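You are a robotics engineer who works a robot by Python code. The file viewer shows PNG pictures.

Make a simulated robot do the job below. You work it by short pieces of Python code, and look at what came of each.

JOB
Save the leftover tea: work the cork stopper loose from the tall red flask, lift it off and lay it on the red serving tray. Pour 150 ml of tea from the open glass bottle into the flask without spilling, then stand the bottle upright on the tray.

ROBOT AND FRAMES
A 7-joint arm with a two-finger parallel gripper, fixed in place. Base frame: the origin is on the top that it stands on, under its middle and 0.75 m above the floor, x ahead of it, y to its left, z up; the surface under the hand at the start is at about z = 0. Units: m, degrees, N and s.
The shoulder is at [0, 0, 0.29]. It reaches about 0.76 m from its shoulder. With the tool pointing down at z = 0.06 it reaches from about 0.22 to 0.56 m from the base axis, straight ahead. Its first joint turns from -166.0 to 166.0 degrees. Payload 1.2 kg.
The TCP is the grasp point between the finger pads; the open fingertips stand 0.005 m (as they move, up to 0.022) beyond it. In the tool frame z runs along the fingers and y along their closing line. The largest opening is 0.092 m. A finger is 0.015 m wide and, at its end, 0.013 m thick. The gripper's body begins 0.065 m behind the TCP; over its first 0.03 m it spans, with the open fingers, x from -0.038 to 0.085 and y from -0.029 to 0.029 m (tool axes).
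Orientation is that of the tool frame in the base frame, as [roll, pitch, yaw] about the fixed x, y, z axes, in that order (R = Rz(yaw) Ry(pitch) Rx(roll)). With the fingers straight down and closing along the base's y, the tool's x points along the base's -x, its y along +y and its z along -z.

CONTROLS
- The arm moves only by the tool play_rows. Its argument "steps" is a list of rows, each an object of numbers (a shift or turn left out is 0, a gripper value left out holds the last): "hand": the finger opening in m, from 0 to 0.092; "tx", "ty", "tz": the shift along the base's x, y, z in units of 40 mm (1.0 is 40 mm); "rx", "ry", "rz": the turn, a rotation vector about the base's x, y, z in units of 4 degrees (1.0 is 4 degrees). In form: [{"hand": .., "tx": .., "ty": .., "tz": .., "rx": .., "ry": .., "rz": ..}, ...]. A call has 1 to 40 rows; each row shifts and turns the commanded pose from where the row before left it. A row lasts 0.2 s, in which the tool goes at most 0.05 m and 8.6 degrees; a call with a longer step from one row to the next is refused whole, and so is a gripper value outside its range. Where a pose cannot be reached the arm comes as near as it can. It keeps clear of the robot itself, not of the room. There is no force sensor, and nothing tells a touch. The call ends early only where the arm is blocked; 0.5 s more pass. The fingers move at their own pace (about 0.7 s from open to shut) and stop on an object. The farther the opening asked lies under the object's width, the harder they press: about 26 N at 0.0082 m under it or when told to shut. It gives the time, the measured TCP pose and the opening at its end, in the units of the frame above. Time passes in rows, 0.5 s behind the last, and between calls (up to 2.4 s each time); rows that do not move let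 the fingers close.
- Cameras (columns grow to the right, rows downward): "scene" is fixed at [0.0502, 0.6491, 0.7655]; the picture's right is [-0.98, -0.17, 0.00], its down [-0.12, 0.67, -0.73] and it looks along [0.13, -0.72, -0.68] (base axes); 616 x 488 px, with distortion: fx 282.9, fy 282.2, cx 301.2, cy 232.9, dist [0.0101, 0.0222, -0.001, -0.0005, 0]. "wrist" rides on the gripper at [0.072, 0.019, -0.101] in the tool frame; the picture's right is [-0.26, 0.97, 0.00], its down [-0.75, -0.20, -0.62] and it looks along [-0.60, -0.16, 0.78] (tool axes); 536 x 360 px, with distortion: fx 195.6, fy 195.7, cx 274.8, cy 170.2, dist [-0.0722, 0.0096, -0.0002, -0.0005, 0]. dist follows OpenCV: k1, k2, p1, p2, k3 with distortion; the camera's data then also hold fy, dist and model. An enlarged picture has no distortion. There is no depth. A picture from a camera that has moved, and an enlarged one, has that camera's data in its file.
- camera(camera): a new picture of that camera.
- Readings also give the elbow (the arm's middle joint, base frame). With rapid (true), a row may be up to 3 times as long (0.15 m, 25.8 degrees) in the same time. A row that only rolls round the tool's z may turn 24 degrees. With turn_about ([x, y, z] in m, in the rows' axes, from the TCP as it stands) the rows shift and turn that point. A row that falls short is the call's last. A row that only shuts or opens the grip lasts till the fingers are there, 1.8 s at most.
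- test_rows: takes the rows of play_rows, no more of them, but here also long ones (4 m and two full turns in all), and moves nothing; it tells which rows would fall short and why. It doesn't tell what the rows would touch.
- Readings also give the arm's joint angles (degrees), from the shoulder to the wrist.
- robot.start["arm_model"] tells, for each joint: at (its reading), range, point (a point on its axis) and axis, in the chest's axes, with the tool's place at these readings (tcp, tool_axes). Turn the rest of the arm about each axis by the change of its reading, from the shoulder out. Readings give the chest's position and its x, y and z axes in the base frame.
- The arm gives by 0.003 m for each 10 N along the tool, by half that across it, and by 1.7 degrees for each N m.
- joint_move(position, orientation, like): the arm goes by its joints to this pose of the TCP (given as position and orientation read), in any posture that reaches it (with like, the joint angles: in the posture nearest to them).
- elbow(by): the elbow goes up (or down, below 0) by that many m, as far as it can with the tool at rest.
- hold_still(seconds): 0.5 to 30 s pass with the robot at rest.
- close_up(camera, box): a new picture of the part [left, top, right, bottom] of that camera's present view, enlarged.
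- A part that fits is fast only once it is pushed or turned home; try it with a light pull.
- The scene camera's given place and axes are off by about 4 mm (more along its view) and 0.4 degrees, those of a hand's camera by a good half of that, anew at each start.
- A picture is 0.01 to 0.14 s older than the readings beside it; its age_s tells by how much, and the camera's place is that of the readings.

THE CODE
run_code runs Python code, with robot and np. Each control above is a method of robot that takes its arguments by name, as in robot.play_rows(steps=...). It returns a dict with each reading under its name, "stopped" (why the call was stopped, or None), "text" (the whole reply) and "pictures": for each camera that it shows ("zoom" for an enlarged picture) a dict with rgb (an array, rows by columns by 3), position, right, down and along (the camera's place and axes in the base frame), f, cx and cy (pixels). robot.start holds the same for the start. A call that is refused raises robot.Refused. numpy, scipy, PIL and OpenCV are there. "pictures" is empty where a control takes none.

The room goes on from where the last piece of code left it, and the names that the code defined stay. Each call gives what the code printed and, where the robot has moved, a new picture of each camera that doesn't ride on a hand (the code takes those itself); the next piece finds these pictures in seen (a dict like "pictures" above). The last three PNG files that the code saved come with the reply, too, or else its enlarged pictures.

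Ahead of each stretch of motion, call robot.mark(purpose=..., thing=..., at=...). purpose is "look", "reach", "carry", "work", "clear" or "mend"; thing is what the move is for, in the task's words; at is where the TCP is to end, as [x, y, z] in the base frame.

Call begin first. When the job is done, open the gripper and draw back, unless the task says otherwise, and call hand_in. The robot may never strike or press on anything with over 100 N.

Request:
begin()

```text
The code runs in /workdir/runs/start0.
time: 0.0
position: [0.2712, -0.0048, 0.4853]
orientation: [179.9, 0.0, -180.0]
finger_gap: 0.092
joint angles: [-1.1, -1.9, -2.0, 76.4, -0.3, 105.5, -0.7]
elbow: [0.0174, -0.0004, 0.5822]
chest position: [-0.0012, -0.0001, 0.2911]
chest axes: [[1.0, 0.0, 0.0], [0.0, 1.0, 0.0], [0.0, 0.0, 1.0]]
at 0 s; pictures: scene
```

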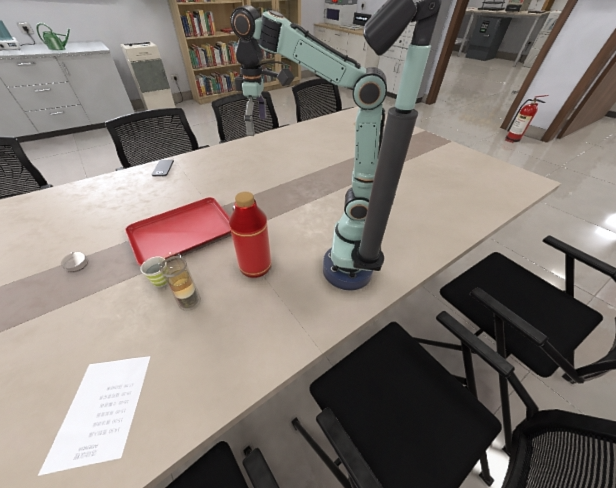

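```python
from PIL import Image
import cv2, json
print(robot.start.keys())
print(robot.start['arm_model'])
print(robot.start['text'])
p=robot.start['pictures']['scene']
print({k:v for k,v in p.items() if k!='rgb'})
r=robot.close_up(camera='scene', box=[110,170,310,330])
z=r['pictures']['zoom']; print({k:v for k,v in z.items() if k!='rgb'}, z['rgb'].shape)
Image.fromarray(z['rgb']).save('z0.png')
r=robot.camera(camera='wrist')
w=r['pictures']['wrist']; print({k:v for k,v in w.items() if k!='rgb'})
Image.fromarray(w['rgb']).resize((1072,720),Image.LANCZOS).save('w0.png')
```

```text
dict_keys(['stopped', 'text', 'time', 'position', 'orientation', 'finger_gap', 'joint angles', 'elbow', 'chest position', 'chest axes', 'pictures', 'arm_model'])
{'at': [-1.05, -1.91, -2.04, 76.39, -0.28, 105.52, -0.72], 'range': [[-164.0, 164.0], [-84.0, 118.0], [-147.0, 147.0], [2.0, 147.0], [-84.0, 84.0], [-115.0, 115.0], [-172.0, 172.0]], 'point': [[0.0, 0.0, -0.1], [0.0, 0.0, 0.0], [-0.0029, -0.0001, 0.087], [0.0203, -0.0007, 0.2909], [0.2204, -0.0042, 0.3776], [0.2724, -0.0049, 0.392], [0.2724, -0.0049, 0.322]], 'axis': [[0.0, 0.0, -1.0], [-0.0184, 0.9998, 0.0], [-0.0333, -0.0006, 0.9994], [0.0172, 0.9999, 0.0012], [0.2675, -0.0035, -0.9635], [0.0125, 0.9999, -0.0001], [-0.0001, -0.0001, -1.0]], 'slides': [False, False, False, False, False, False, False], 'tcp': [0.2724, -0.0049, 0.196], 'tool_axes': [[-1.0, -0.0001, 0.0001], [-0.0001, 1.0, -0.0001], [-0.0001, -0.0001, -1.0]]}
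time: 0.0
position: [0.2712, -0.0048, 0.4853]
orientation: [179.9, 0.0, -180.0]
finger_gap: 0.092
joint angles: [-1.1, -1.9, -2.0, 76.4, -0.3, 105.5, -0.7]
elbow: [0.0174, -0.0004, 0.5822]
chest position: [-0.0012, -0.0001, 0.2911]
chest axes: [[1.0, 0.0, 0.0], [0.0, 1.0, 0.0], [0.0, 0.0, 1.0]]
{'position': array([0.0502, 0.6491, 0.7655]), 'right': array([-0.985 , -0.1724,  0.    ]), 'down': array([-0.1172,  0.6701, -0.733 ]), 'along': array([ 0.1263, -0.722 , -0.6802]), 'f': 282.9, 'cx': 301.2, 'cy': 232.9, 'fy': 282.2, 'dist': array([ 0.0101,  0.0222, -0.001 , -0.0005,  0.    ]), 'model': 'radial', 'age_s': 0.096}
{'position': array([0.0502, 0.6491, 0.7655]), 'right': array([-0.985 , -0.1724,  0.    ]), 'down': array([-0.1172,  0.6701, -0.733 ]), 'along': array([ 0.1263, -0.722 , -0.6802]), 'f': 860.4, 'cx': 582.5, 'cy': 191.5, 'age_s': 0.096} (488, 616, 3)
{'position': array([0.2   , 0.0168, 0.5885]), 'right': array([ 0.2626,  0.9649, -0.0025]), 'down': array([ 0.754 , -0.2036,  0.6245]), 'along': array([ 0.602 , -0.1659, -0.781 ]), 'f': 195.6, 'cx': 274.8, 'cy': 170.2, 'fy': 195.7, 'dist': array([-0.0722,  0.0096, -0.0002, -0.0005,  0.    ]), 'model': 'radial', 'age_s': 0.033}
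at 0 s; pictures: z0.png, w0.png
```

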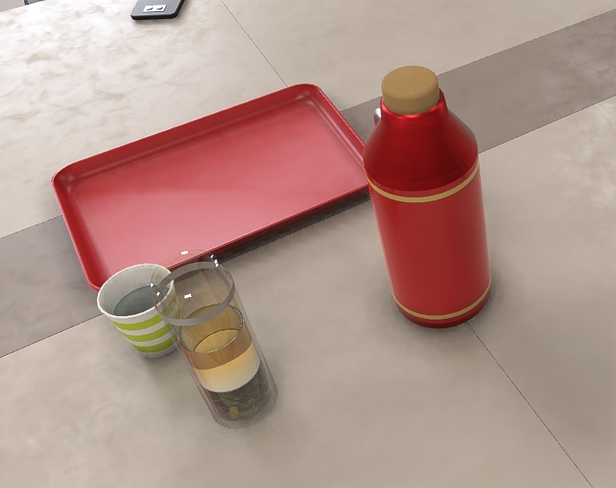

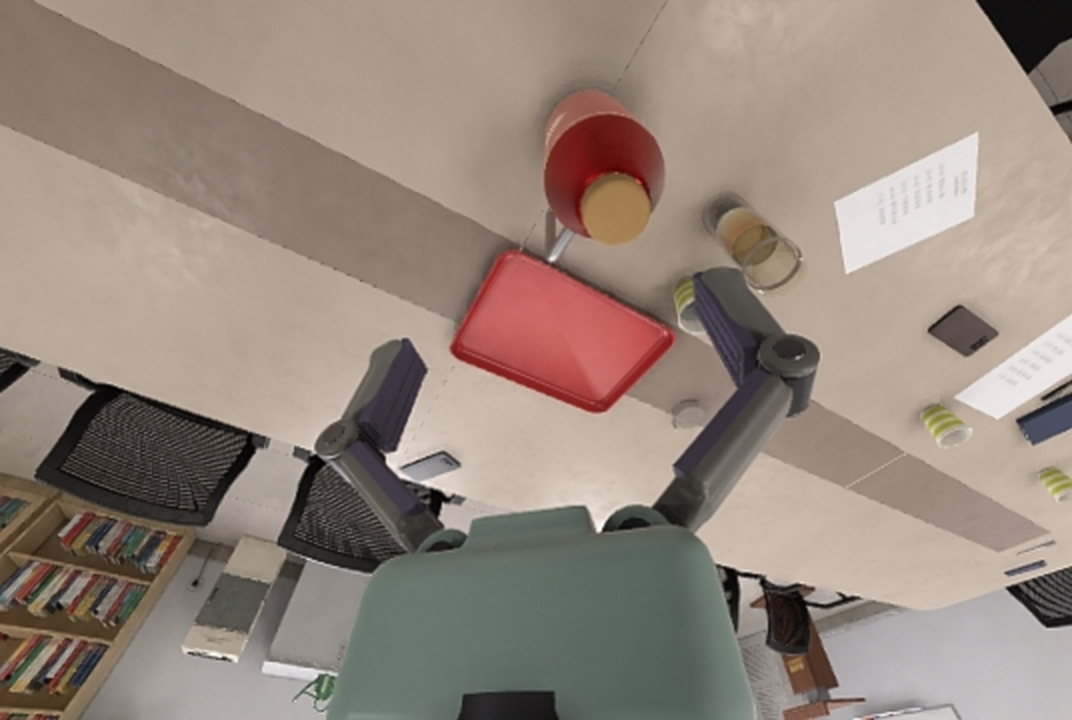

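```python
def zoom(cam, box, name=None):
    r=robot.close_up(camera=cam, box=box)
    z=r['pictures']['zoom']
    if name: Image.fromarray(z['rgb']).save(name)
    print(name, z['rgb'].shape, {k:(np.round(v,4).tolist() if isinstance(v,np.ndarray) else v) for k,v in z.items() if k!='rgb'})
    return z
sf=zoom('scene',[190,185,315,285],'sf.png')
sb=zoom('scene',[125,240,228,322],'sb.png')
wf=zoom('wrist',[240,35,390,140],'wf.png')
```

```text
sf.png (488, 616, 3) {'position': [0.0502, 0.6491, 0.7655], 'right': [-0.985, -0.1724, 0.0], 'down': [-0.1172, 0.6701, -0.733], 'along': [0.1263, -0.722, -0.6802], 'f': 1376.3, 'cx': 544.1, 'cy': 233.5, 'age_s': 0.096}
sb.png (488, 616, 3) {'position': [0.0502, 0.6491, 0.7655], 'right': [-0.985, -0.1724, 0.0], 'down': [-0.1172, 0.6701, -0.733], 'along': [0.1263, -0.722, -0.6802], 'f': 1680.1, 'cx': 1043.8, 'cy': -42.4, 'age_s': 0.096}
wf.png (357, 536, 3) {'position': [0.2, 0.0168, 0.5885], 'right': [0.2626, 0.9649, -0.0025], 'down': [0.754, -0.2036, 0.6245], 'along': [0.602, -0.1659, -0.781], 'f': 617.0, 'cx': 131.6, 'cy': 452.9, 'age_s': 0.033}
at 0 s; pictures: sf.png, sb.png, wf.png
```

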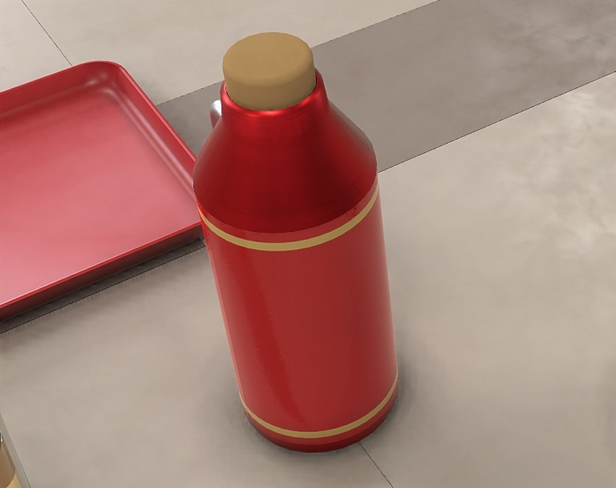

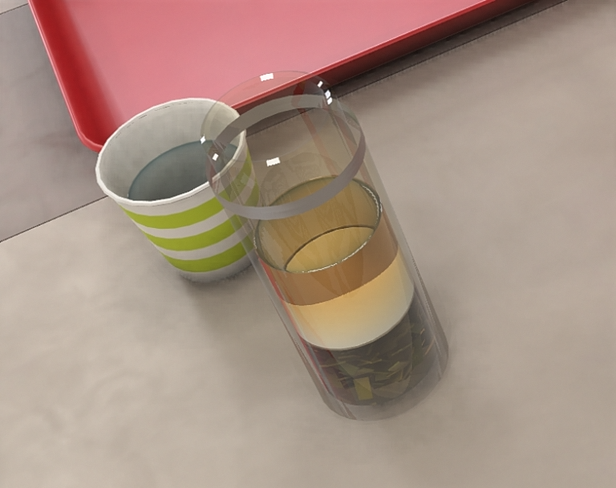

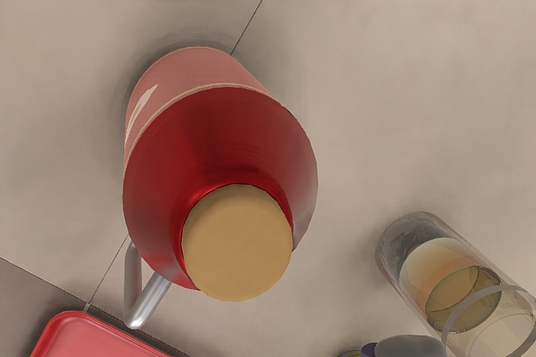

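```python
wb=zoom('wrist',[320,85,435,170],'wb.png')
wt=zoom('wrist',[210,110,360,215],'wt.png')
st=zoom('scene',[115,180,250,285],'st.png')
```

```text
wb.png (357, 536, 3) {'position': [0.2, 0.0168, 0.5885], 'right': [0.2626, 0.9649, -0.0025], 'down': [0.754, -0.2036, 0.6245], 'along': [0.602, -0.1659, -0.781], 'f': 771.5, 'cx': -158.7, 'cy': 358.0, 'age_s': 0.033}
wt.png (357, 536, 3) {'position': [0.2, 0.0168, 0.5885], 'right': [0.2626, 0.9649, -0.0025], 'down': [0.754, -0.2036, 0.6245], 'along': [0.602, -0.1659, -0.781], 'f': 652.5, 'cx': 232.4, 'cy': 205.0, 'age_s': 0.033}
st.png (488, 616, 3) {'position': [0.0502, 0.6491, 0.7655], 'right': [-0.985, -0.1724, 0.0], 'down': [-0.1172, 0.6701, -0.733], 'along': [0.1263, -0.722, -0.6802], 'f': 1306.8, 'cx': 852.2, 'cy': 245.4, 'age_s': 0.096}
at 0 s; pictures: wb.png, wt.png, st.png
```

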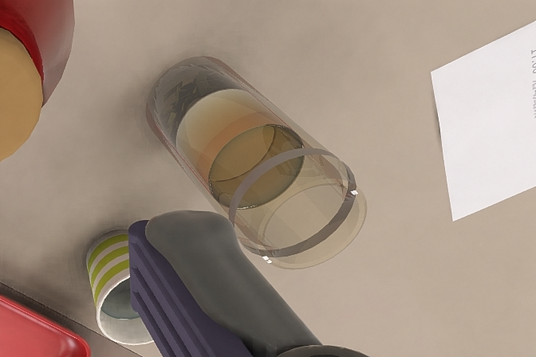

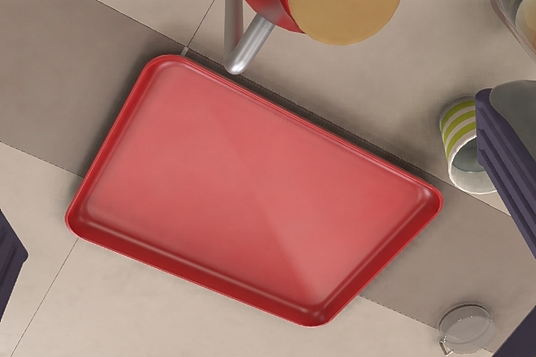

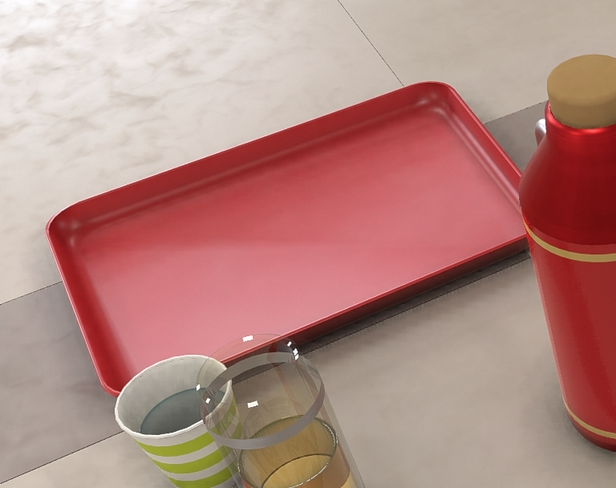

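```python
def ray(p,u,v):
    if 'dist' in p:
        K=np.array([[p['f'],0,p['cx']],[0,p['fy'],p['cy']],[0,0,1]])
        x,y=cv2.undistortPoints(np.array([[[u,v]]],float),K,np.array(p['dist']))[0,0]
    else:
        x=(u-p['cx'])/p['f']; y=(v-p['cy'])/p['f']
    d=np.array(p['right'])*x+np.array(p['down'])*y+np.array(p['along'])
    return np.array(p['position']),d/np.linalg.norm(d)
def proj(p,X):
    X=np.atleast_2d(X)-np.array(p['position'])
    c=np.stack([X@p['right'],X@p['down'],X@p['along']],1)
    x=c[:,0]/c[:,2]; y=c[:,1]/c[:,2]
    if 'dist' in p:
        k1,k2,p1,p2,k3=p['dist']; r2=x*x+y*y; s=1+k1*r2+k2*r2**2+k3*r2**3
        x,y=x*s+2*p1*x*y+p2*(r2+2*x*x), y*s+p1*(r2+2*y*y)+2*p2*x*y
        return np.stack([p['f']*x+p['cx'],p['fy']*y+p['cy']],1)
    return np.stack([p['f']*x+p['cx'],p['f']*y+p['cy']],1)
def onz(p,u,v,z=0):
    o,d=ray(p,u,v); return o+d*(z-o[2])/d[2]
def tri(*obs):
    A=np.zeros((3,3));b=np.zeros(3);R=[]
    for p,u,v in obs:
        o,d=ray(p,u,v); M=np.eye(3)-np.outer(d,d); A+=M;b+=M@o;R.append((o,M))
    X=np.linalg.solve(A,b)
    return np.round(X,4),[round(float(np.linalg.norm(M@(X-o))),4) for o,M in R]
print('cork top',tri((sf,268,58),(wf,237,245)))
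print('tray corners')
print(tri((st,440,82),(wt,66,222)))
print(tri((st,48,222),(wt,320,325)))
print(tri((st,108,391),(wt,443,200)))
print('seam',tri((sf,359,443),(wf,231,54)), onz(sf,359,443), onz(wf,231,54), onz(sf,393,487), onz(wf,262,0))
print('ring',tri((sb,287,156),(wb,293,203)))
print('tea surf',tri((sb,319,224),(wb,257,166)))
print('paper', onz(wb,431,71),onz(wb,453,221), onz(p,150,356), onz(p,89,364))
```

```text
cork top (array([0.3166, 0.0368, 0.3   ]), [0.0022, 0.0022])
tray corners
(array([ 0.6118, -0.2905,  0.0275]), [0.0037, 0.0037])
(array([ 0.8616, -0.0461,  0.0244]), [0.0032, 0.0032])
(array([0.6921, 0.1221, 0.0302]), [0.0066, 0.0066])
seam (array([0.2791, 0.0768, 0.0064]), [0.0021, 0.0021]) [0.28313754 0.07209533 0.        ] [0.27787704 0.07697224 0.        ] [0.25007367 0.1047991  0.        ] [0.24937797 0.10578058 0.        ]
ring (array([0.475 , 0.2163, 0.1777]), [0.0013, 0.0013])
tea surf (array([0.4749, 0.2161, 0.1278]), [0.0015, 0.0015])
paper [0.50272277 0.39206099 0.        ] [0.64526374 0.4350577  0.        ] [0.5084066  0.38752852 0.        ] [0.65145164 0.43067326 0.        ]
at 0 s; pictures: none, as the robot has not moved
```

```python
def crop(z,box,s,name,grid=20):
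    l,t,r_,b=box
    im=cv2.resize(z['rgb'][t:b,l:r_],None,fx=s,fy=s,interpolation=cv2.INTER_CUBIC)
    im=im.copy()
    if grid:
        for u in range((l//grid+1)*grid,r_,grid):
            x=int((u-l+0.5)*s); cv2.line(im,(x,0),(x,8),(255,255,0),1); cv2.putText(im,str(u),(x-12,20),0,0.35,(255,255,0),1)
        for v in range((t//grid+1)*grid,b,grid):
            y=int((v-t+0.5)*s); cv2.line(im,(0,y),(8,y),(255,255,0),1); cv2.putText(im,str(v),(10,y+4),0,0.35,(255,255,0),1)
    Image.fromarray(im).save(name); return im
sb2=zoom('scene',[150,245,215,312])
print(sb2['rgb'].shape)
crop(sb2,(100,0,520,488),2.4,'a.png')
wb2=zoom('wrist',[345,92,410,152])
crop(wb2,(0,0,536,357),2.2,'b.png')
```

```text
None (488, 616, 3) {'position': [0.0502, 0.6491, 0.7655], 'right': [-0.985, -0.1724, 0.0], 'down': [-0.1172, 0.6701, -0.733], 'along': [0.1263, -0.722, -0.6802], 'f': 2057.6, 'cx': 1167.7, 'cy': -88.6, 'age_s': 0.096}
(488, 616, 3)
None (357, 536, 3) {'position': [0.2, 0.0168, 0.5885], 'right': [0.2626, 0.9649, -0.0025], 'down': [0.754, -0.2036, 0.6245], 'along': [0.602, -0.1659, -0.781], 'f': 1099.8, 'cx': -330.5, 'cy': 460.7, 'age_s': 0.033}
at 0 s; pictures: a.png, b.png
```

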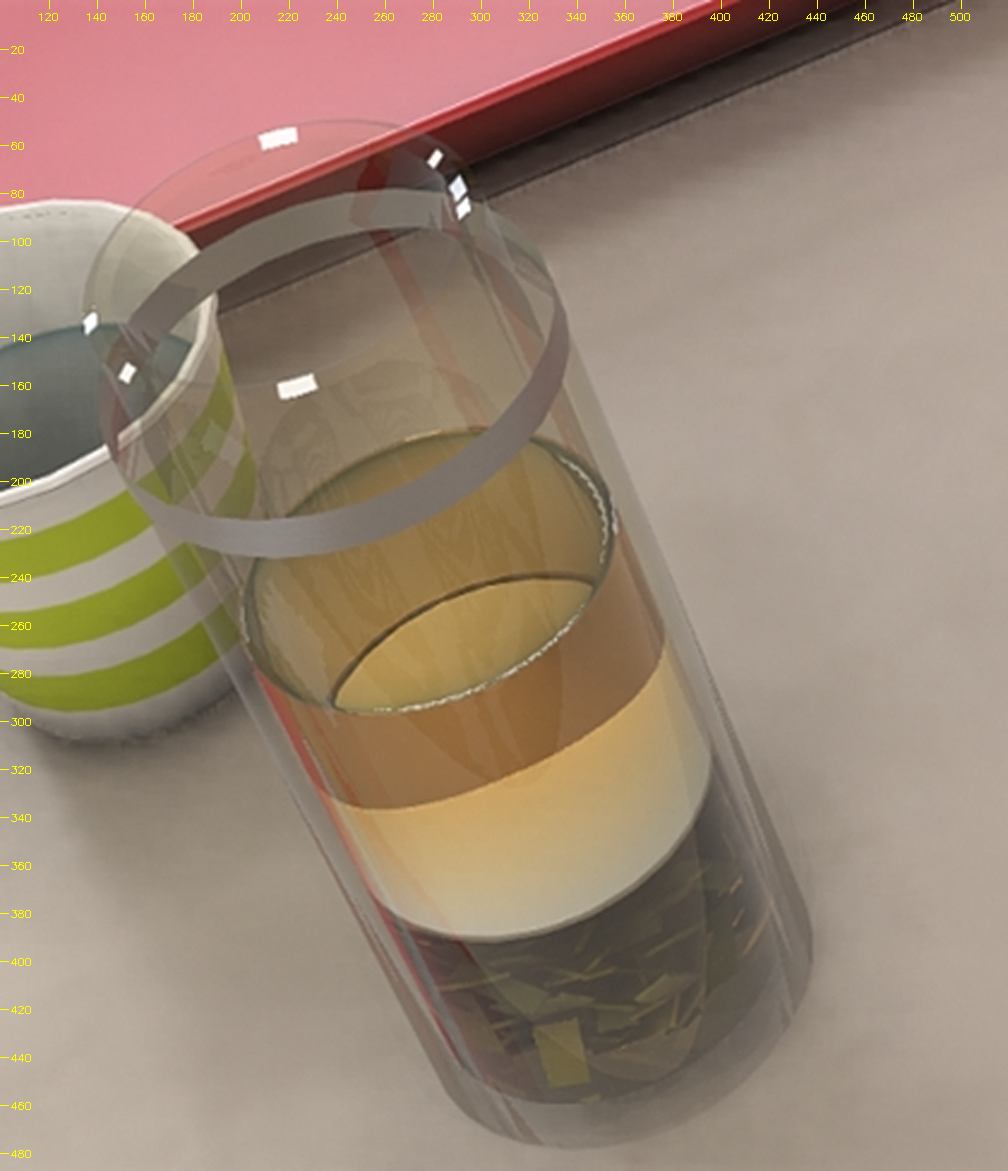

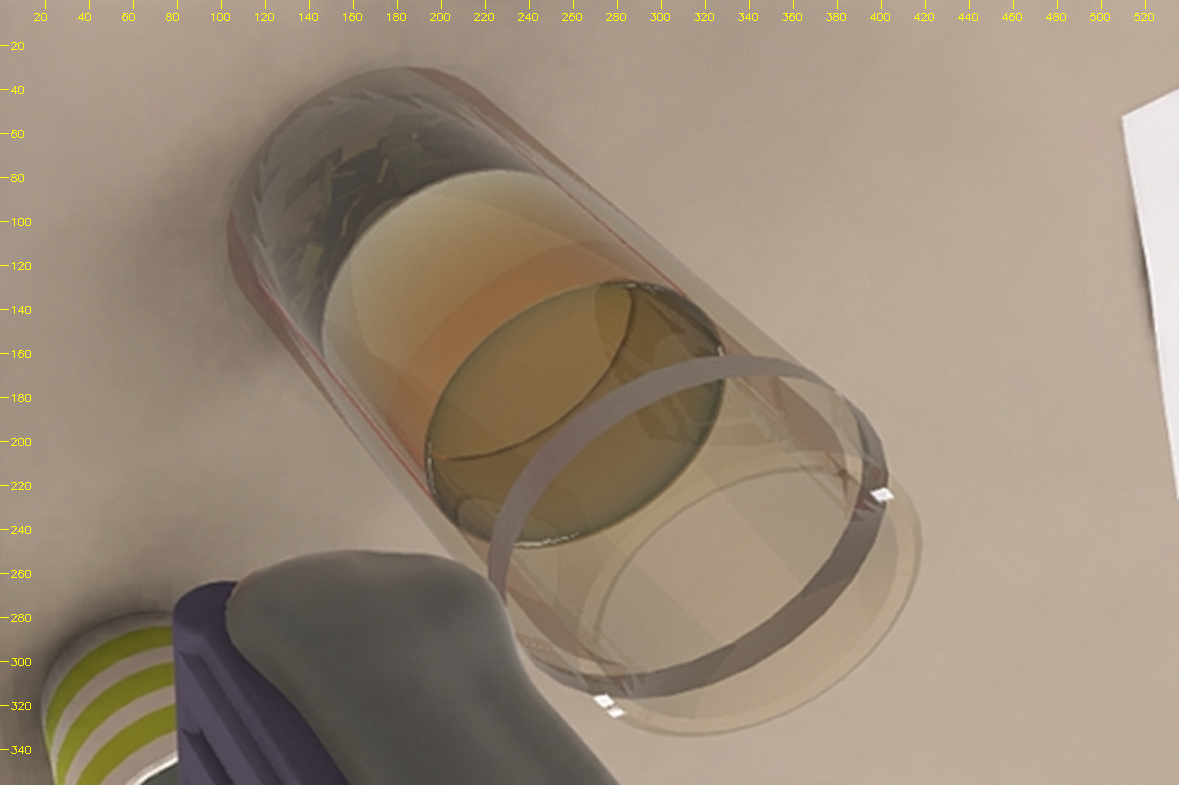

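```python
sf2=zoom('scene',[222,186,278,240])
crop(sf2,(80,0,540,488),2.2,'a.png')
wf2=zoom('wrist',[265,38,345,132])
crop(wf2,(80,0,460,357),2.8,'b.png')
sg=zoom('scene',[220,55,300,140])
crop(sg,(80,0,540,488),2.2,'c.png')
```

```text
None (488, 616, 3) {'position': [0.0502, 0.6491, 0.7655], 'right': [-0.985, -0.1724, 0.0], 'down': [-0.1172, 0.6701, -0.733], 'along': [0.1263, -0.722, -0.6802], 'f': 2552.3, 'cx': 769.4, 'cy': 423.3, 'age_s': 0.096}
None (357, 536, 3) {'position': [0.2, 0.0168, 0.5885], 'right': [0.2626, 0.9649, -0.0025], 'down': [0.754, -0.2036, 0.6245], 'along': [0.602, -0.1659, -0.781], 'f': 701.3, 'cx': 154.3, 'cy': 494.5, 'age_s': 0.033}
None (488, 616, 3) {'position': [0.0502, 0.6491, 0.7655], 'right': [-0.985, -0.1724, 0.0], 'down': [-0.1172, 0.6701, -0.733], 'along': [0.1263, -0.722, -0.6802], 'f': 1642.0, 'cx': 546.0, 'cy': 1025.7, 'age_s': 0.096}
at 0 s; pictures: a.png, b.png, c.png
```

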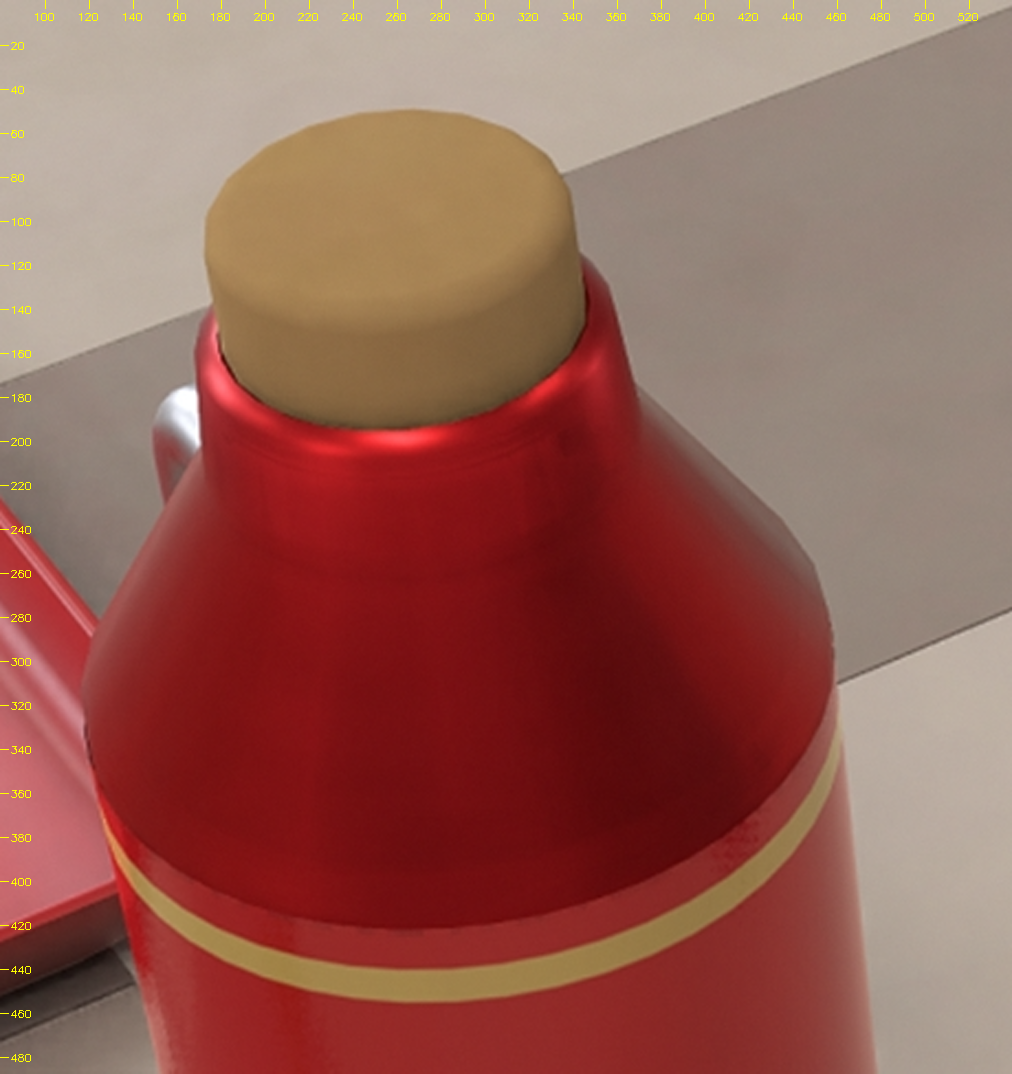

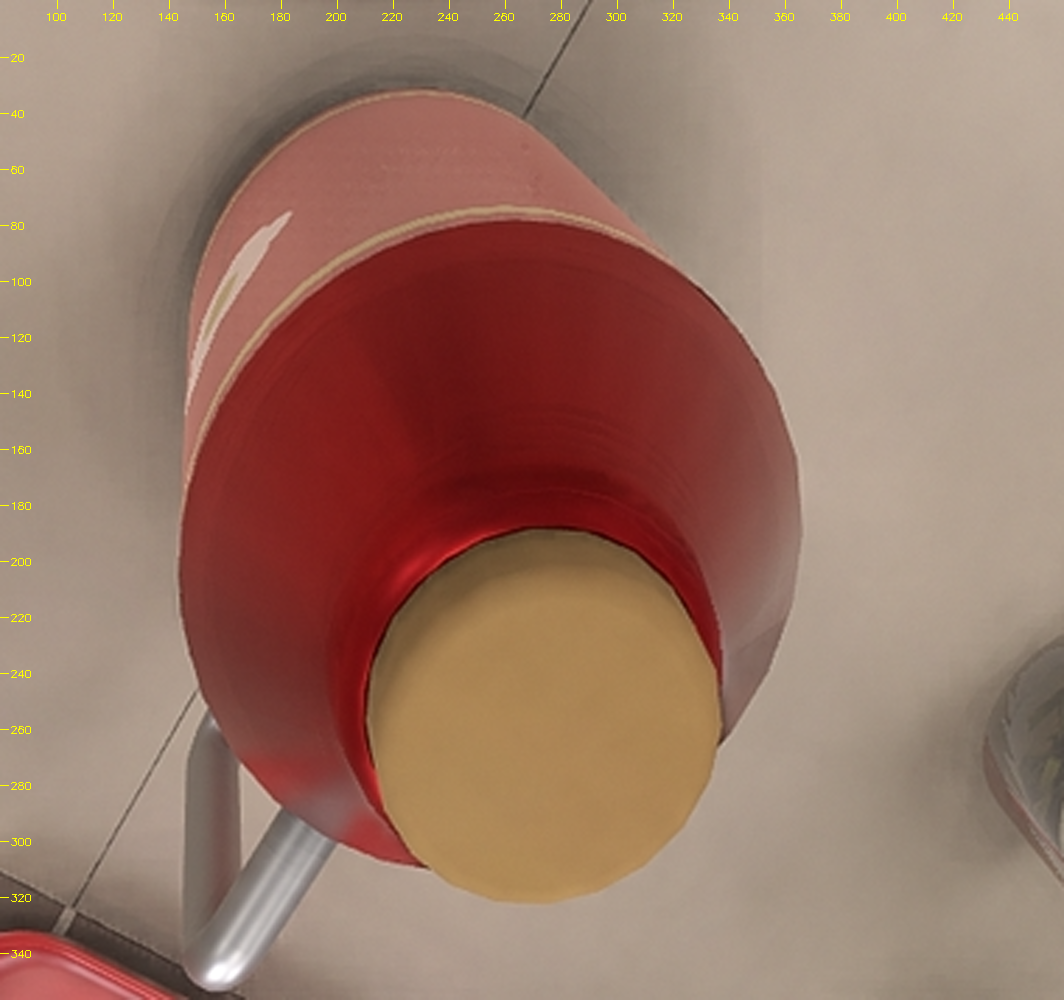

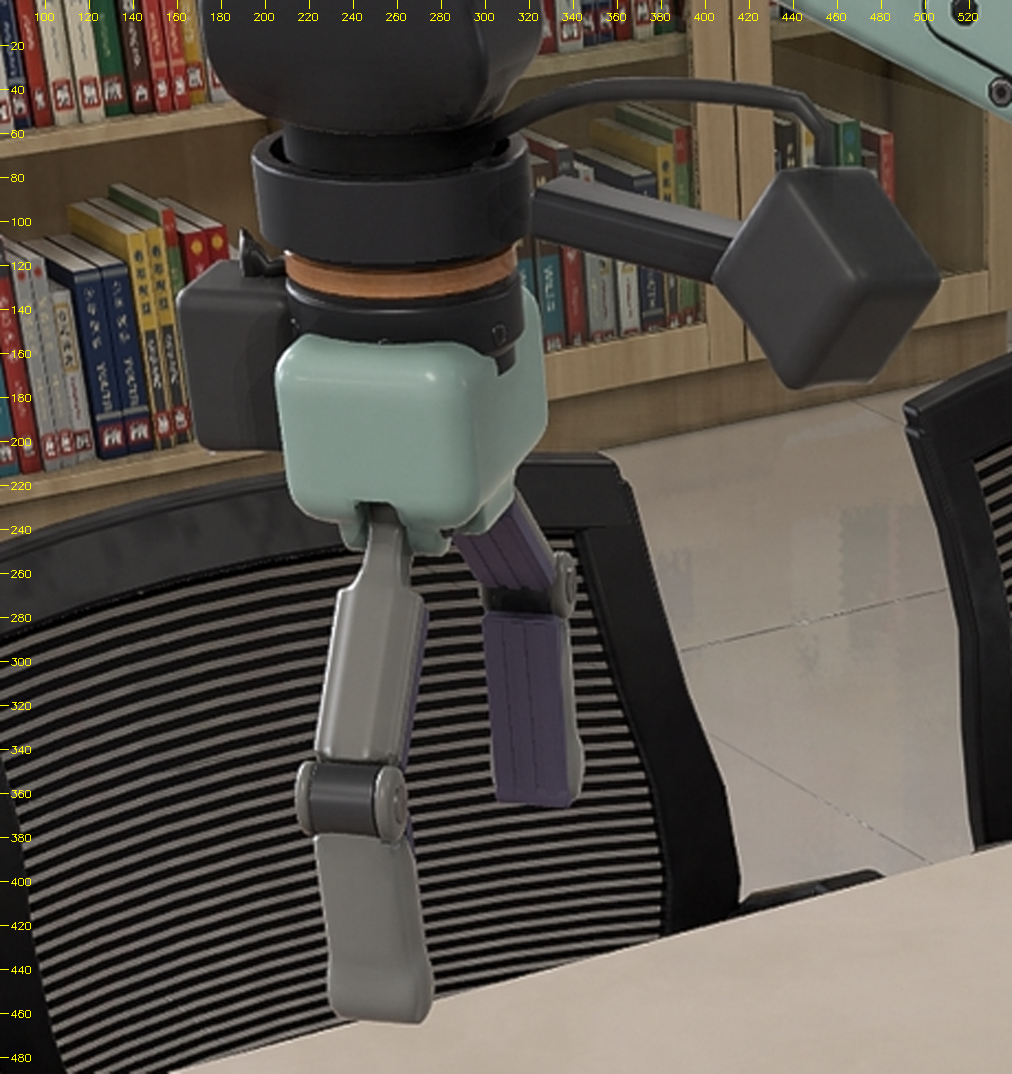

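```python
sp=zoom('scene',[30,345,180,480])
wp=zoom('wrist',[405,55,505,145])
sph=zoom('scene',[135,150,195,190])
wph=zoom('wrist',[190,215,245,250])
crop(sp,(0,0,616,488),1.6,'a.png')
crop(wp,(0,0,536,357),1.8,'b.png')
a=crop(sph,(0,0,616,488),1,'c.png'); b=crop(wph,(0,0,536,357),1,'c.png')
c=np.zeros((488,616+536,3),np.uint8); c[:,:616]=a; c[:357,616:]=b; Image.fromarray(c).save('c.png')
```

```text
None (488, 616, 3) {'position': [0.0502, 0.6491, 0.7655], 'right': [-0.985, -0.1724, 0.0], 'down': [-0.1172, 0.6701, -0.733], 'along': [0.1263, -0.722, -0.6802], 'f': 1040.4, 'cx': 1007.4, 'cy': -401.3, 'age_s': 0.096}
None (357, 536, 3) {'position': [0.2, 0.0168, 0.5885], 'right': [0.2626, 0.9649, -0.0025], 'down': [0.754, -0.2036, 0.6245], 'along': [0.602, -0.1659, -0.781], 'f': 673.8, 'cx': -412.2, 'cy': 447.0, 'age_s': 0.033}
None (488, 616, 3) {'position': [0.0502, 0.6491, 0.7655], 'right': [-0.985, -0.1724, 0.0], 'down': [-0.1172, 0.6701, -0.733], 'along': [0.1263, -0.722, -0.6802], 'f': 2940.3, 'cx': 1714.5, 'cy': 895.0, 'age_s': 0.096}
None (357, 536, 3) {'position': [0.2, 0.0168, 0.5885], 'right': [0.2626, 0.9649, -0.0025], 'down': [0.754, -0.2036, 0.6245], 'along': [0.602, -0.1659, -0.781], 'f': 1836.5, 'cx': 817.0, 'cy': -417.2, 'age_s': 0.033}
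at 0 s; pictures: a.png, b.png, c.png
```

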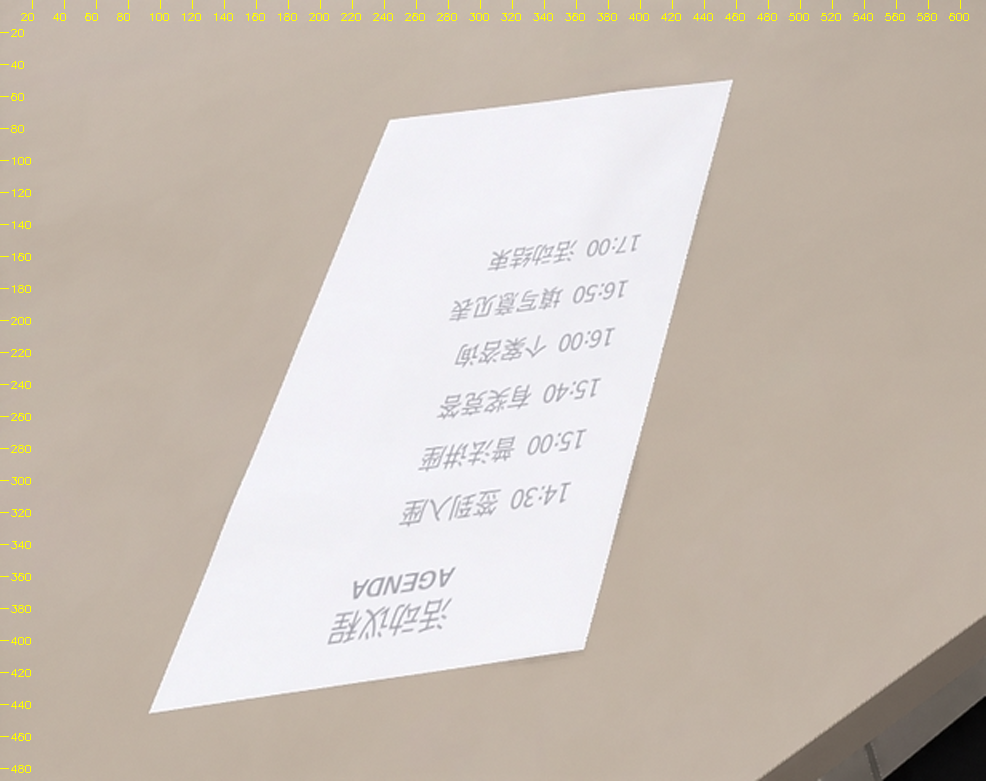

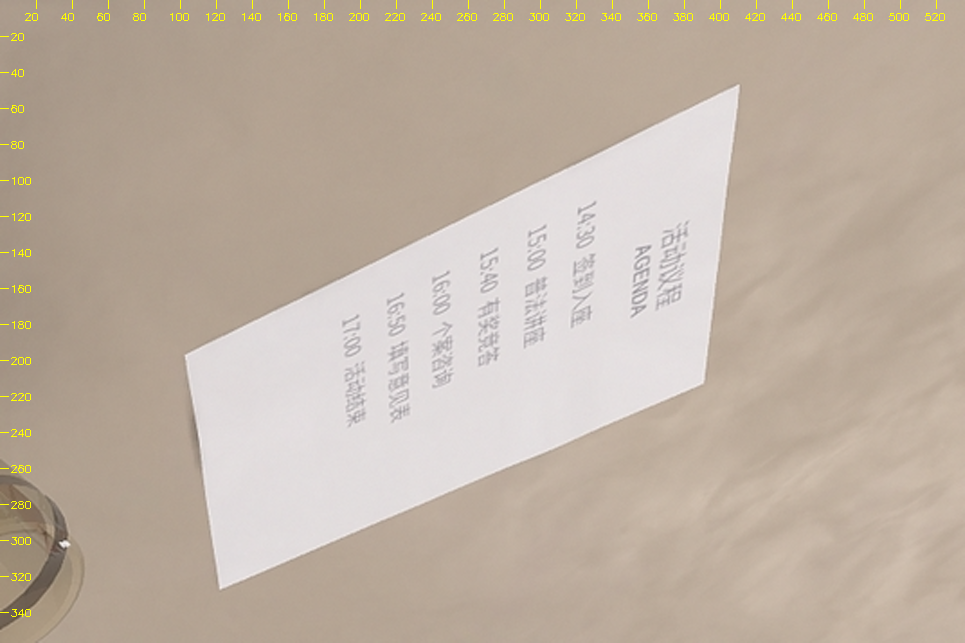

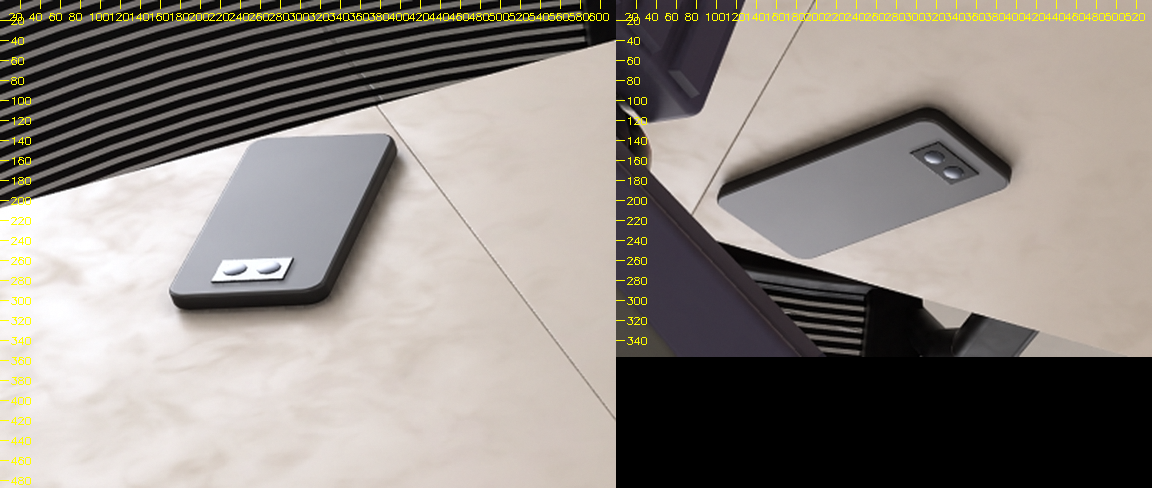

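```python
from scipy.optimize import least_squares
from scipy.spatial.transform import Rotation as Rot
def corr(p,c):
    # c: dpos(3), drot(3) in the camera's own axes
    Rm=np.stack([p['right'],p['down'],p['along']],1)
    U,_,Vt=np.linalg.svd(Rm); Rm=U@Vt
    q=dict(p); q['position']=np.array(p['position'])+Rm@c[:3]
    R2=Rm@Rot.from_rotvec(c[3:]).as_matrix()
    q['right'],q['down'],q['along']=R2[:,0],R2[:,1],R2[:,2]
    return q
def cv_(pts,l,t,s): return np.array(pts,float)/s+[l-0.5,t-0.5]
S=lambda pts:cv_(pts,100,0,2.4); W=lambda pts:cv_(pts,0,0,2.2)
SF=lambda pts:cv_(pts,80,0,2.2); WF=lambda pts:cv_(pts,80,0,2.8)
circ={
 'tea':('b',0.125,0.028,[('s',sb2,S([(243,612),(262,668),(330,706),(400,714),(500,685),(570,632),(616,530),(600,478),(550,440),(480,428),(400,442),(330,478),(256,560)])),
     ('w',wb2,W([(425,465),(440,405),(490,340),(560,296),(630,281),(690,300),(726,365),(710,437),(660,497),(590,537),(530,548),(460,527)]))]),
 'bot':('b',0.0,0.035,[('s',sb2,S([(490,1130),(570,1148),(680,1120),(770,1055),(808,985)])),('w',wb2,W([(228,230),(250,160),(310,100),(400,67)]))]),
 'ringb':('b',0.17,0.035,[('s',sb2,S([(190,541),(270,557),(370,540),(470,490),(540,415),(420,226),(330,237),(250,265)])),('w',wb2,W([(495,530),(540,455),(620,390),(700,359),(750,355),(700,664),(780,625),(840,560)]))]),
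 'ringt':('b',0.178,0.035,[('s',sb2,S([(165,505),(250,520),(350,505),(450,455),(520,385),(420,190),(330,200),(250,228),(180,270)])),('w',wb2,W([(520,540),(560,478),(640,411),(740,377),(790,378),(640,699),(720,684),(800,638),(865,565)]))]),
 'lipo':('b',0.195,0.03,[('s',sb2,S([(83,310),(100,250),(160,180),(240,137),(340,120),(420,137)])),('w',wb2,W([(922,540),(905,610),(850,675),(770,722),(690,736),(620,715),(579,640)]))]),
 'lipi':('b',0.195,0.027,[('w',wb2,W([(595,635),(615,570),(680,505),(760,472),(820,468),(899,545),(880,615),(800,688),(700,718)]))]),
 'corkt':('f',0.298,0.025,[('s',sf2,SF([(205,240),(228,178),(310,126),(410,109),(510,130),(565,180)])),('w',wf2,WF([(385,800),(440,877),(530,903),(620,878),(690,810),(722,725)]))]),
 'corkb':('f',0.278,0.025,[('s',sf2,SF([(238,378),(300,418),(390,430),(480,412),(560,362)])),('w',wf2,WF([(390,628),(440,567),(510,531),(560,527),(620,541),(680,595)]))]),
 'sh':('f',0.22,0.053,[('s',sf2,SF([(130,830),(250,903),(420,929),(600,898),(740,822),(815,730)])),('w',wf2,WF([(200,450),(270,335),(380,250),(520,220),(640,248),(730,312)]))]),
 'fbot':('f',0.0,0.05,[('s',sf,np.array([(262,432),(290,448),(320,451),(355,442),(385,420)],float))]),
}
pts=[(('s',sp,cv_([(733,80)],0,0,1.6)[0]),('w',wp,cv_([(185,355)],0,0,1.8)[0]),0.001),
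 (('s',sp,cv_([(389,120)],0,0,1.6)[0]),('w',wp,cv_([(220,590)],0,0,1.8)[0]),0.001),
 (('s',sp,cv_([(149,713)],0,0,1.6)[0]),('w',wp,cv_([(704,383)],0,0,1.8)[0]),0.001),
 (('s',sp,cv_([(584,649)],0,0,1.6)[0]),('w',wp,cv_([(739,85)],0,0,1.8)[0]),0.001),
 (('s',sph,np.array([269,266.])),('w',wph,np.array([933-616,158.])),0.011),
 (('s',sph,np.array([235,268.])),('w',wph,np.array([953-616,173.])),0.011)]
seam=[('s',sf,(359,443)),('s',sf,(393,487)),('s',sf,(22,0)),('s',sph,(615,418)),('s',sph,(380,105)),('w',wf2,WF([(526,118)])[0]),('w',wf2,WF([(592,0)])[0]),('w',wf2,WF([(195,693)])[0]),('w',wph,(693-616,214)),('w',wph,(808-616,3))]
names=list(circ)
def unpack(x):
    C={'s':x[:6],'w':x[6:12]}; cen={'b':x[12:14],'f':x[14:16]}; zr=x[16:16+2*len(names)].reshape(-1,2); o=16+2*len(names)
    return C,cen,zr,x[o:o+18].reshape(-1,3),x[o+18:o+20]
def res(x):
    C,cen,zr,P,sm=unpack(x); r=[]
    r+=list(C['s'][:3]/[.004,.004,.006])+list(C['s'][3:]/np.radians(.4))+list(C['w'][:3]/.0022)+list(C['w'][3:]/np.radians(.25))
    for n,(z,rad) in zip(names,zr):
        for c,pic,uv in circ[n][3]:
            q=corr(pic,C[c])
            for u,v in uv:
                r.append((np.linalg.norm(onz(q,u,v,z)[:2]-cen[circ[n][0]])-rad)/0.0006)
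    r.append((zr[names.index('bot'),0]-0.001)/0.001); r.append((zr[names.index('fbot'),0]-0.002)/0.002)
    r.append((zr[names.index('lipo'),0]-zr[names.index('lipi'),0])/0.001)
    for (a,b,z),X in zip(pts,P):
        for c,pic,uv in (a,b):
            r+=list((proj(corr(pic,C[c]),X)[0]-uv)/pic['f']/0.0008)
        r.append((X[2]-z)/0.0015)
    for c,pic,uv in seam:
        X=onz(corr(pic,C[c]),*uv,0); r.append((X[0]*np.cos(sm[0])+X[1]*np.sin(sm[0])-sm[1])/0.001)
    tip=np.array([0.2712,-0.0048-0.046,0.4853-0.005])
    r+=list((proj(corr(sg,C['s']),tip)[0]-SF([(533,804)])[0])/sg['f']/np.array([0.001,0.002]))
    return np.array(r)
P0=np.array([tri((a[1],*a[2]),(b[1],*b[2]))[0] for a,b,z in pts]); print(P0)
x0=np.r_[np.zeros(12),0.475,0.216,0.3166,0.037,np.array([circ[n][1:3] for n in names]).ravel(),P0.ravel(),0.78,0.25]
sol=least_squares(res,x0,x_scale=0.001)
C,cen,zr,P,sm=unpack(sol.x)
print('cost',sol.cost,len(sol.fun)); print({k:(np.round(v[:3]*1000,1),np.round(np.degrees(v[3:]),2)) for k,v in C.items()}); print(cen)
cov=np.linalg.inv(sol.jac.T@sol.jac); sd=np.sqrt(np.diag(cov)); print(sd[12:16])
for i,(n,v) in enumerate(zip(names,zr)): print(n,np.round(v,4),np.round(sd[16+2*i:18+2*i],4))
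print(P, np.round(sol.fun[-12:],1))
CS=C['s'].copy(); CW=C['w'].copy()
```

```text
[[ 0.5027  0.3895  0.0045]
 [ 0.6448  0.4329  0.0041]
 [ 0.5832  0.634   0.0036]
 [ 0.4415  0.5904  0.0042]
 [ 0.9608 -0.471   0.0119]
 [ 0.9761 -0.4662  0.0121]]
cost 34.227188918788265 187
{'s': (array([0.4, 2.8, 0.2]), array([-0.13,  0.13, -0.01])), 'w': (array([ 0.4, -3.8,  2.4]), array([-0.14,  0.14,  0.09]))}
{'b': array([0.47516083, 0.21741523]), 'f': array([0.31704018, 0.03801615])}
[0.00143635 0.00217898 0.00100242 0.00187027]
tea [0.1239 0.029 ] [0.0007 0.0001]
bot [0.0023 0.0319] [0.0009 0.0005]
ringb [0.1699 0.0338] [0.0007 0.0002]
ringt [0.1779 0.0332] [0.0007 0.0002]
lipo [0.199  0.0287] [0.0008 0.0003]
lipi [0.1975 0.0257] [0.0007 0.0002]
corkt [0.2965 0.0252] [0.001  0.0003]
corkb [0.278  0.0259] [0.0009 0.0004]
sh [0.2105 0.056 ] [0.0009 0.0004]
fbot [0.0008 0.0535] [0.0015 0.001 ]
[[ 5.01889246e-01  3.91848115e-01  7.23576811e-04]
 [ 6.43936772e-01  4.35142160e-01  8.31265622e-04]
 [ 5.82533642e-01  6.36465945e-01  6.66675291e-04]
 [ 4.40891094e-01  5.93042980e-01  7.01005807e-04]
 [ 9.54577809e-01 -4.64917481e-01  1.08239410e-02]
 [ 9.69968386e-01 -4.60343310e-01  1.08878881e-02]] [ 0.2 -0.2  0.5  0.7 -0.4  0.3 -0.  -0.4  0.9 -1.5  0.2  1.3]
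at 0 s; pictures: none, as the robot has not moved
```

```python
cs=lambda p:corr(p,CS); cw=lambda p:corr(p,CW)
print('tray rim from scene (z=0.022)')
for uv in [(440,82),(417,82),(75,205),(47,228),(103,385),(300,329),(525,236),(455,92),(520,178)]:
    print(uv,np.round(onz(cs(st),*uv,0.022),3))
print('from wrist')
for uv in [(150,63),(185,57),(435,185),(443,205),(330,322),(305,325),(75,235),(66,215)]:
    print(uv,np.round(onz(cw(wt),*uv,0.022),3))
print('handle', tri((cw(wf2),*WF([(218,975)])[0]),(cs(sf2),*SF([(182,410)])[0])))
print('cup rim', tri((cs(sb),173,150),(cw(wb),133,310)), onz(cs(sb),97,170,0.08), onz(cs(sb),247,130,0.08), onz(cs(sb),207,250,0))
am=robot.start['arm_model']; Q0=np.array(am['at']); AX=np.array(am['axis']); AX/=np.linalg.norm(AX,axis=1)[:,None]; PT=np.array(am['point'])
CH=np.array(robot.start['chest position']); RNG=np.array(am['range'])
TA=np.array(am['tool_axes']).T; U,_,Vt=np.linalg.svd(TA); TA=U@Vt
def fk(q,full=False):
    Rm=np.eye(3); t=np.zeros(3); pts=[];axs=[]
    for i in range(7):
        pts.append(Rm@PT[i]+t+CH); axs.append(Rm@AX[i])
        Ri=Rot.from_rotvec(AX[i]*np.radians(q[i]-Q0[i])).as_matrix()
        t=Rm@(PT[i]-Ri@PT[i])+t; Rm=Rm@Ri
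    p=Rm@np.array(am['tcp'])+t+CH
    return (p,Rm@TA,np.array(pts),np.array(axs)) if full else (p,Rm@TA)
print(fk(Q0))
def RPY(o): return Rot.from_euler('xyz',o,degrees=True).as_matrix()
def toRPY(Rm): return Rot.from_matrix(Rm).as_euler('xyz',degrees=True)
t=robot.test_rows(steps=[{'tx':0.046/0.04,'ty':0.043/0.04,'tz':-0.186/0.04}])
print(t)
```

```text
tray rim from scene (z=0.022)
(440, 82) [ 0.613 -0.291  0.022]
(417, 82) [ 0.635 -0.287  0.022]
(75, 205) [ 0.85  -0.068  0.022]
(47, 228) [ 0.856 -0.037  0.022]
(103, 385) [0.708 0.114 0.022]
(300, 329) [0.591 0.035 0.022]
(525, 236) [ 0.456 -0.097  0.022]
(455, 92) [ 0.593 -0.278  0.022]
(520, 178) [ 0.487 -0.168  0.022]
from wrist
(150, 63) [ 0.449 -0.131  0.022]
(185, 57) [ 0.452 -0.097  0.022]
(435, 185) [0.665 0.117 0.022]
(443, 205) [0.696 0.124 0.022]
(330, 322) [ 0.855 -0.03   0.022]
(305, 325) [ 0.852 -0.062  0.022]
(75, 235) [ 0.63  -0.287  0.022]
(66, 215) [ 0.6   -0.284  0.022]
handle (array([ 0.3887, -0.032 ,  0.1985]), [0.0002, 0.0002])
cup rim (array([0.6086, 0.1509, 0.0734]), [0.0001, 0.0001]) [0.63485215 0.17521662 0.08      ] [0.57162722 0.13601463 0.08      ] [0.60929073 0.16189902 0.        ]
(array([ 0.2712, -0.005 ,  0.4871]), array([[-9.99999990e-01, -1.00004998e-04, -9.99949985e-05],
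       [-9.99949985e-05,  9.99999990e-01, -1.00004998e-04],
       [ 1.00004998e-04, -9.99949985e-05, -9.99999990e-01]]))
{'stopped': None, 'text': 'every row is in reach', 'every row is in reach': '', 'pictures': {}}
at 0 s; pictures: scene
```

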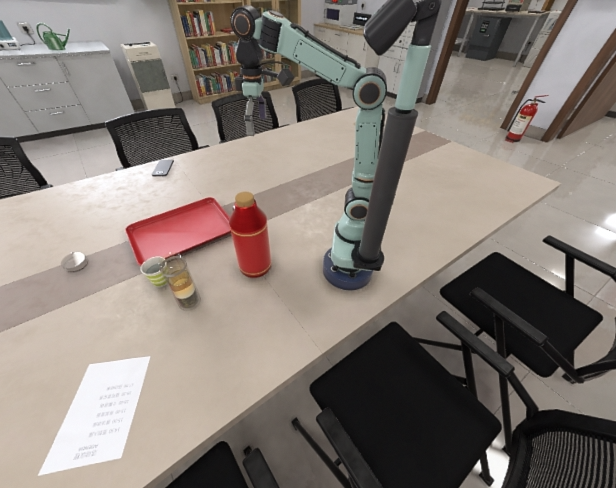

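```python
from scipy.interpolate import CubicSpline, PchipInterpolator
from scipy.spatial.transform import RotationSpline
FL=np.array([0.3170,0.0380]); BT=np.array([0.4752,0.2174])
def Rz(a): return Rot.from_euler('z',a,degrees=True).as_matrix()
def Ry(a): return Rot.from_euler('y',a,degrees=True).as_matrix()
def Rx(a): return Rot.from_euler('x',a,degrees=True).as_matrix()
RD=np.diag([-1.,1,-1])
def ori(yaw,pitchdown,tilt=0): return Rz(yaw)@Rx(tilt)@Ry(-(90-pitchdown))@RD   # tilt>0: top goes to the right (-y)
def rows_from(poses,p0,R0,hands=None):
    rows=[];p,Rm=p0,R0
    for i,(p2,R2) in enumerate(poses):
        d=(np.array(p2)-p)/0.04; w=np.degrees(Rot.from_matrix(R2@Rm.T).as_rotvec())/4
        r=dict(tx=d[0],ty=d[1],tz=d[2],rx=w[0],ry=w[1],rz=w[2])
        if hands is not None and hands[i] is not None: r['hand']=hands[i]
        rows.append({k:float(v) for k,v in r.items()}); p,Rm=np.array(p2),R2
    return rows
def ik(p,Rm,q,it=60,w=0.0,qref=None):
    q=np.array(q,float)
    for _ in range(it):
        pp,RR,P_,A_=fk(q,True)
        e=np.r_[p-pp,0.25*Rot.from_matrix(Rm@RR.T).as_rotvec()]
        J=np.vstack([np.cross(A_,pp-P_).T,0.25*A_.T])
        Jp=J.T@np.linalg.inv(J@J.T+1e-5*np.eye(6))
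        dq=Jp@e
        if w: dq+=(np.eye(7)-Jp@J)@(w*np.radians((qref if qref is not None else RNG.mean(1))-q)/((RNG[:,1]-RNG[:,0])/200)**2)
        q=np.clip(q+np.degrees(dq)*min(1,0.2/max(1e-9,abs(dq).max())),RNG[:,0],RNG[:,1])
        if np.linalg.norm(e)<1e-5 and not w: break
    return q,np.linalg.norm(e)
def pourpose(lip,yaw,tilt,pitch=20,zg=0.115):
    Rb=Rz(yaw)@Rx(tilt)
    return np.array(lip)-Rb@np.array([0,-0.0275,0.198-zg]), ori(yaw,pitch,tilt)
plan=[((0.317,0.038,0.299),RD),((0.317,0.038,0.37),RD),((0.5,-0.08,0.30),ori(-8,90)),((0.535,-0.09,0.05),ori(-8,90)),((0.5,-0.04,0.33),ori(-5,75)),((0.43,0.17,0.31),ori(0,45)),
 ((0.41,0.217,0.14),ori(0,20)),((0.475,0.217,0.115),ori(0,20)),((0.43,0.19,0.25),ori(-15,20,10))]
for yaw in(-25,):
    for tl in (45,70,82,45): plan.append(pourpose((0.322,0.049,0.30),yaw,tl))
plan+=[((0.48,0.08,0.38),ori(-10,20)),((0.6,-0.15,0.36),ori(5,20)),((0.635,-0.19,0.12),ori(10,20))]
q=Q0.copy(); pl,Rl=fk(q)
for p_,R_ in plan:
    for s in np.linspace(0,1,8)[1:]:
        q,e=ik(pl+(np.array(p_)-pl)*s,Rot.from_rotvec(Rot.from_matrix(R_@Rl.T).as_rotvec()*s).as_matrix()@Rl,q)
    pl,Rl=np.array(p_),R_
    print(np.round(p_,3),np.round(q),round(e,4),np.round(fk(q,True)[2][3],2))
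st0=robot.start
print(robot.test_rows(steps=rows_from(plan,np.array(st0['position']),RPY(st0['orientation'])))['text'])
for uv in [(940,282),(795,388),(870,168),(780,170)]:
    o,d=ray(cs(sg),*SF([uv])[0]); 
    for y in (0.0,0.02,0.04):
        X=o+d*((y-0.0048-o[1])/d[1]); print(uv,np.round(RD.T@(X-st0['position']),3))
sm_=zoom('scene',[300,0,480,300],'a.png')
```

```text
[0.317 0.038 0.299] [ -4.   6.   3. 108.   1.  66.   6.] 0.0 [0.06 0.01 0.58]
[0.317 0.038 0.37 ] [-5.  4.  3. 95.  1. 81.  6.] 0.0 [0.05 0.01 0.58]
[ 0.5  -0.08  0.3 ] [ 9. 49.  0. 40. -2. 91.  1.] 0.0 [ 0.23 -0.04  0.46]
[ 0.535 -0.09   0.05 ] [ 9. 75. -1. 41. -2. 64.  1.] 0.0 [ 0.28 -0.05  0.34]
[ 0.5  -0.04  0.33] [ 4. 32. -1. 64. -2. 68.  2.] 0.0 [ 0.18 -0.01  0.52]
[0.43 0.17 0.31] [-28.  14.   8. 109.  27.  16.  17.] 0.0 [0.08 0.05 0.57]
[0.41  0.217 0.14 ] [-47.  53.   7. 119.  65. -33.  66.] 0.0 [0.17 0.18 0.44]
[0.475 0.217 0.115] [-41.  59.   4. 105.  53. -35.  52.] 0.0 [0.2  0.17 0.41]
[0.43 0.19 0.25] [-43.  35.  10. 116.  63. -15.  61.] 0.0 [0.13 0.13 0.51]
[0.355 0.12  0.261] [-47.  28.  10. 144.  76. -21. 122.] 0.0 [0.11 0.12 0.53]
[0.359 0.128 0.297] [-48.  26.   9. 145.  82. -27. 147.] 0.0 [0.1  0.12 0.54]
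[0.358 0.127 0.316] [-52.  25.   4. 146.  84. -28. 161.] 0.0 [0.09 0.12 0.54]
[0.355 0.12  0.261] [-50.  28.   7. 144.  75. -21. 122.] 0.0 [0.1  0.13 0.53]
[0.48 0.08 0.38] [-28.  11.  -2. 113.  33.  -8.  20.] 0.0 [0.08 0.04 0.57]
[ 0.6  -0.15  0.36] [ 15.  37. -18.  77. -36.  -5.  -4.] 0.0 [ 0.19 -0.06  0.5 ]
[ 0.635 -0.19   0.12 ] [ 24.  77. -15.  53. -42. -19. -14.] 0.0 [ 0.26 -0.12  0.33]
every row is in reach
(940, 282) [ 0.094 -0.    -0.108]
(940, 282) [ 0.098  0.02  -0.113]
(940, 282) [ 0.101  0.04  -0.118]
(795, 388) [ 0.068 -0.    -0.09 ]
(795, 388) [ 0.073  0.02  -0.096]
(795, 388) [ 0.077  0.04  -0.101]
(870, 168) [ 0.082 -0.    -0.124]
(870, 168) [ 0.086  0.02  -0.129]
(870, 168) [ 0.091  0.04  -0.133]
(780, 170) [ 0.067 -0.    -0.123]
(780, 170) [ 0.072  0.02  -0.128]
(780, 170) [ 0.076  0.04  -0.133]
a.png (488, 616, 3) {'position': [0.0502, 0.6491, 0.7655], 'right': [-0.985, -0.1724, 0.0], 'down': [-0.1172, 0.6701, -0.733], 'along': [0.1263, -0.722, -0.6802], 'f': 465.3, 'cx': 162.9, 'cy': 376.9, 'age_s': 0.096}
at 0 s; pictures: scene, a.png
```

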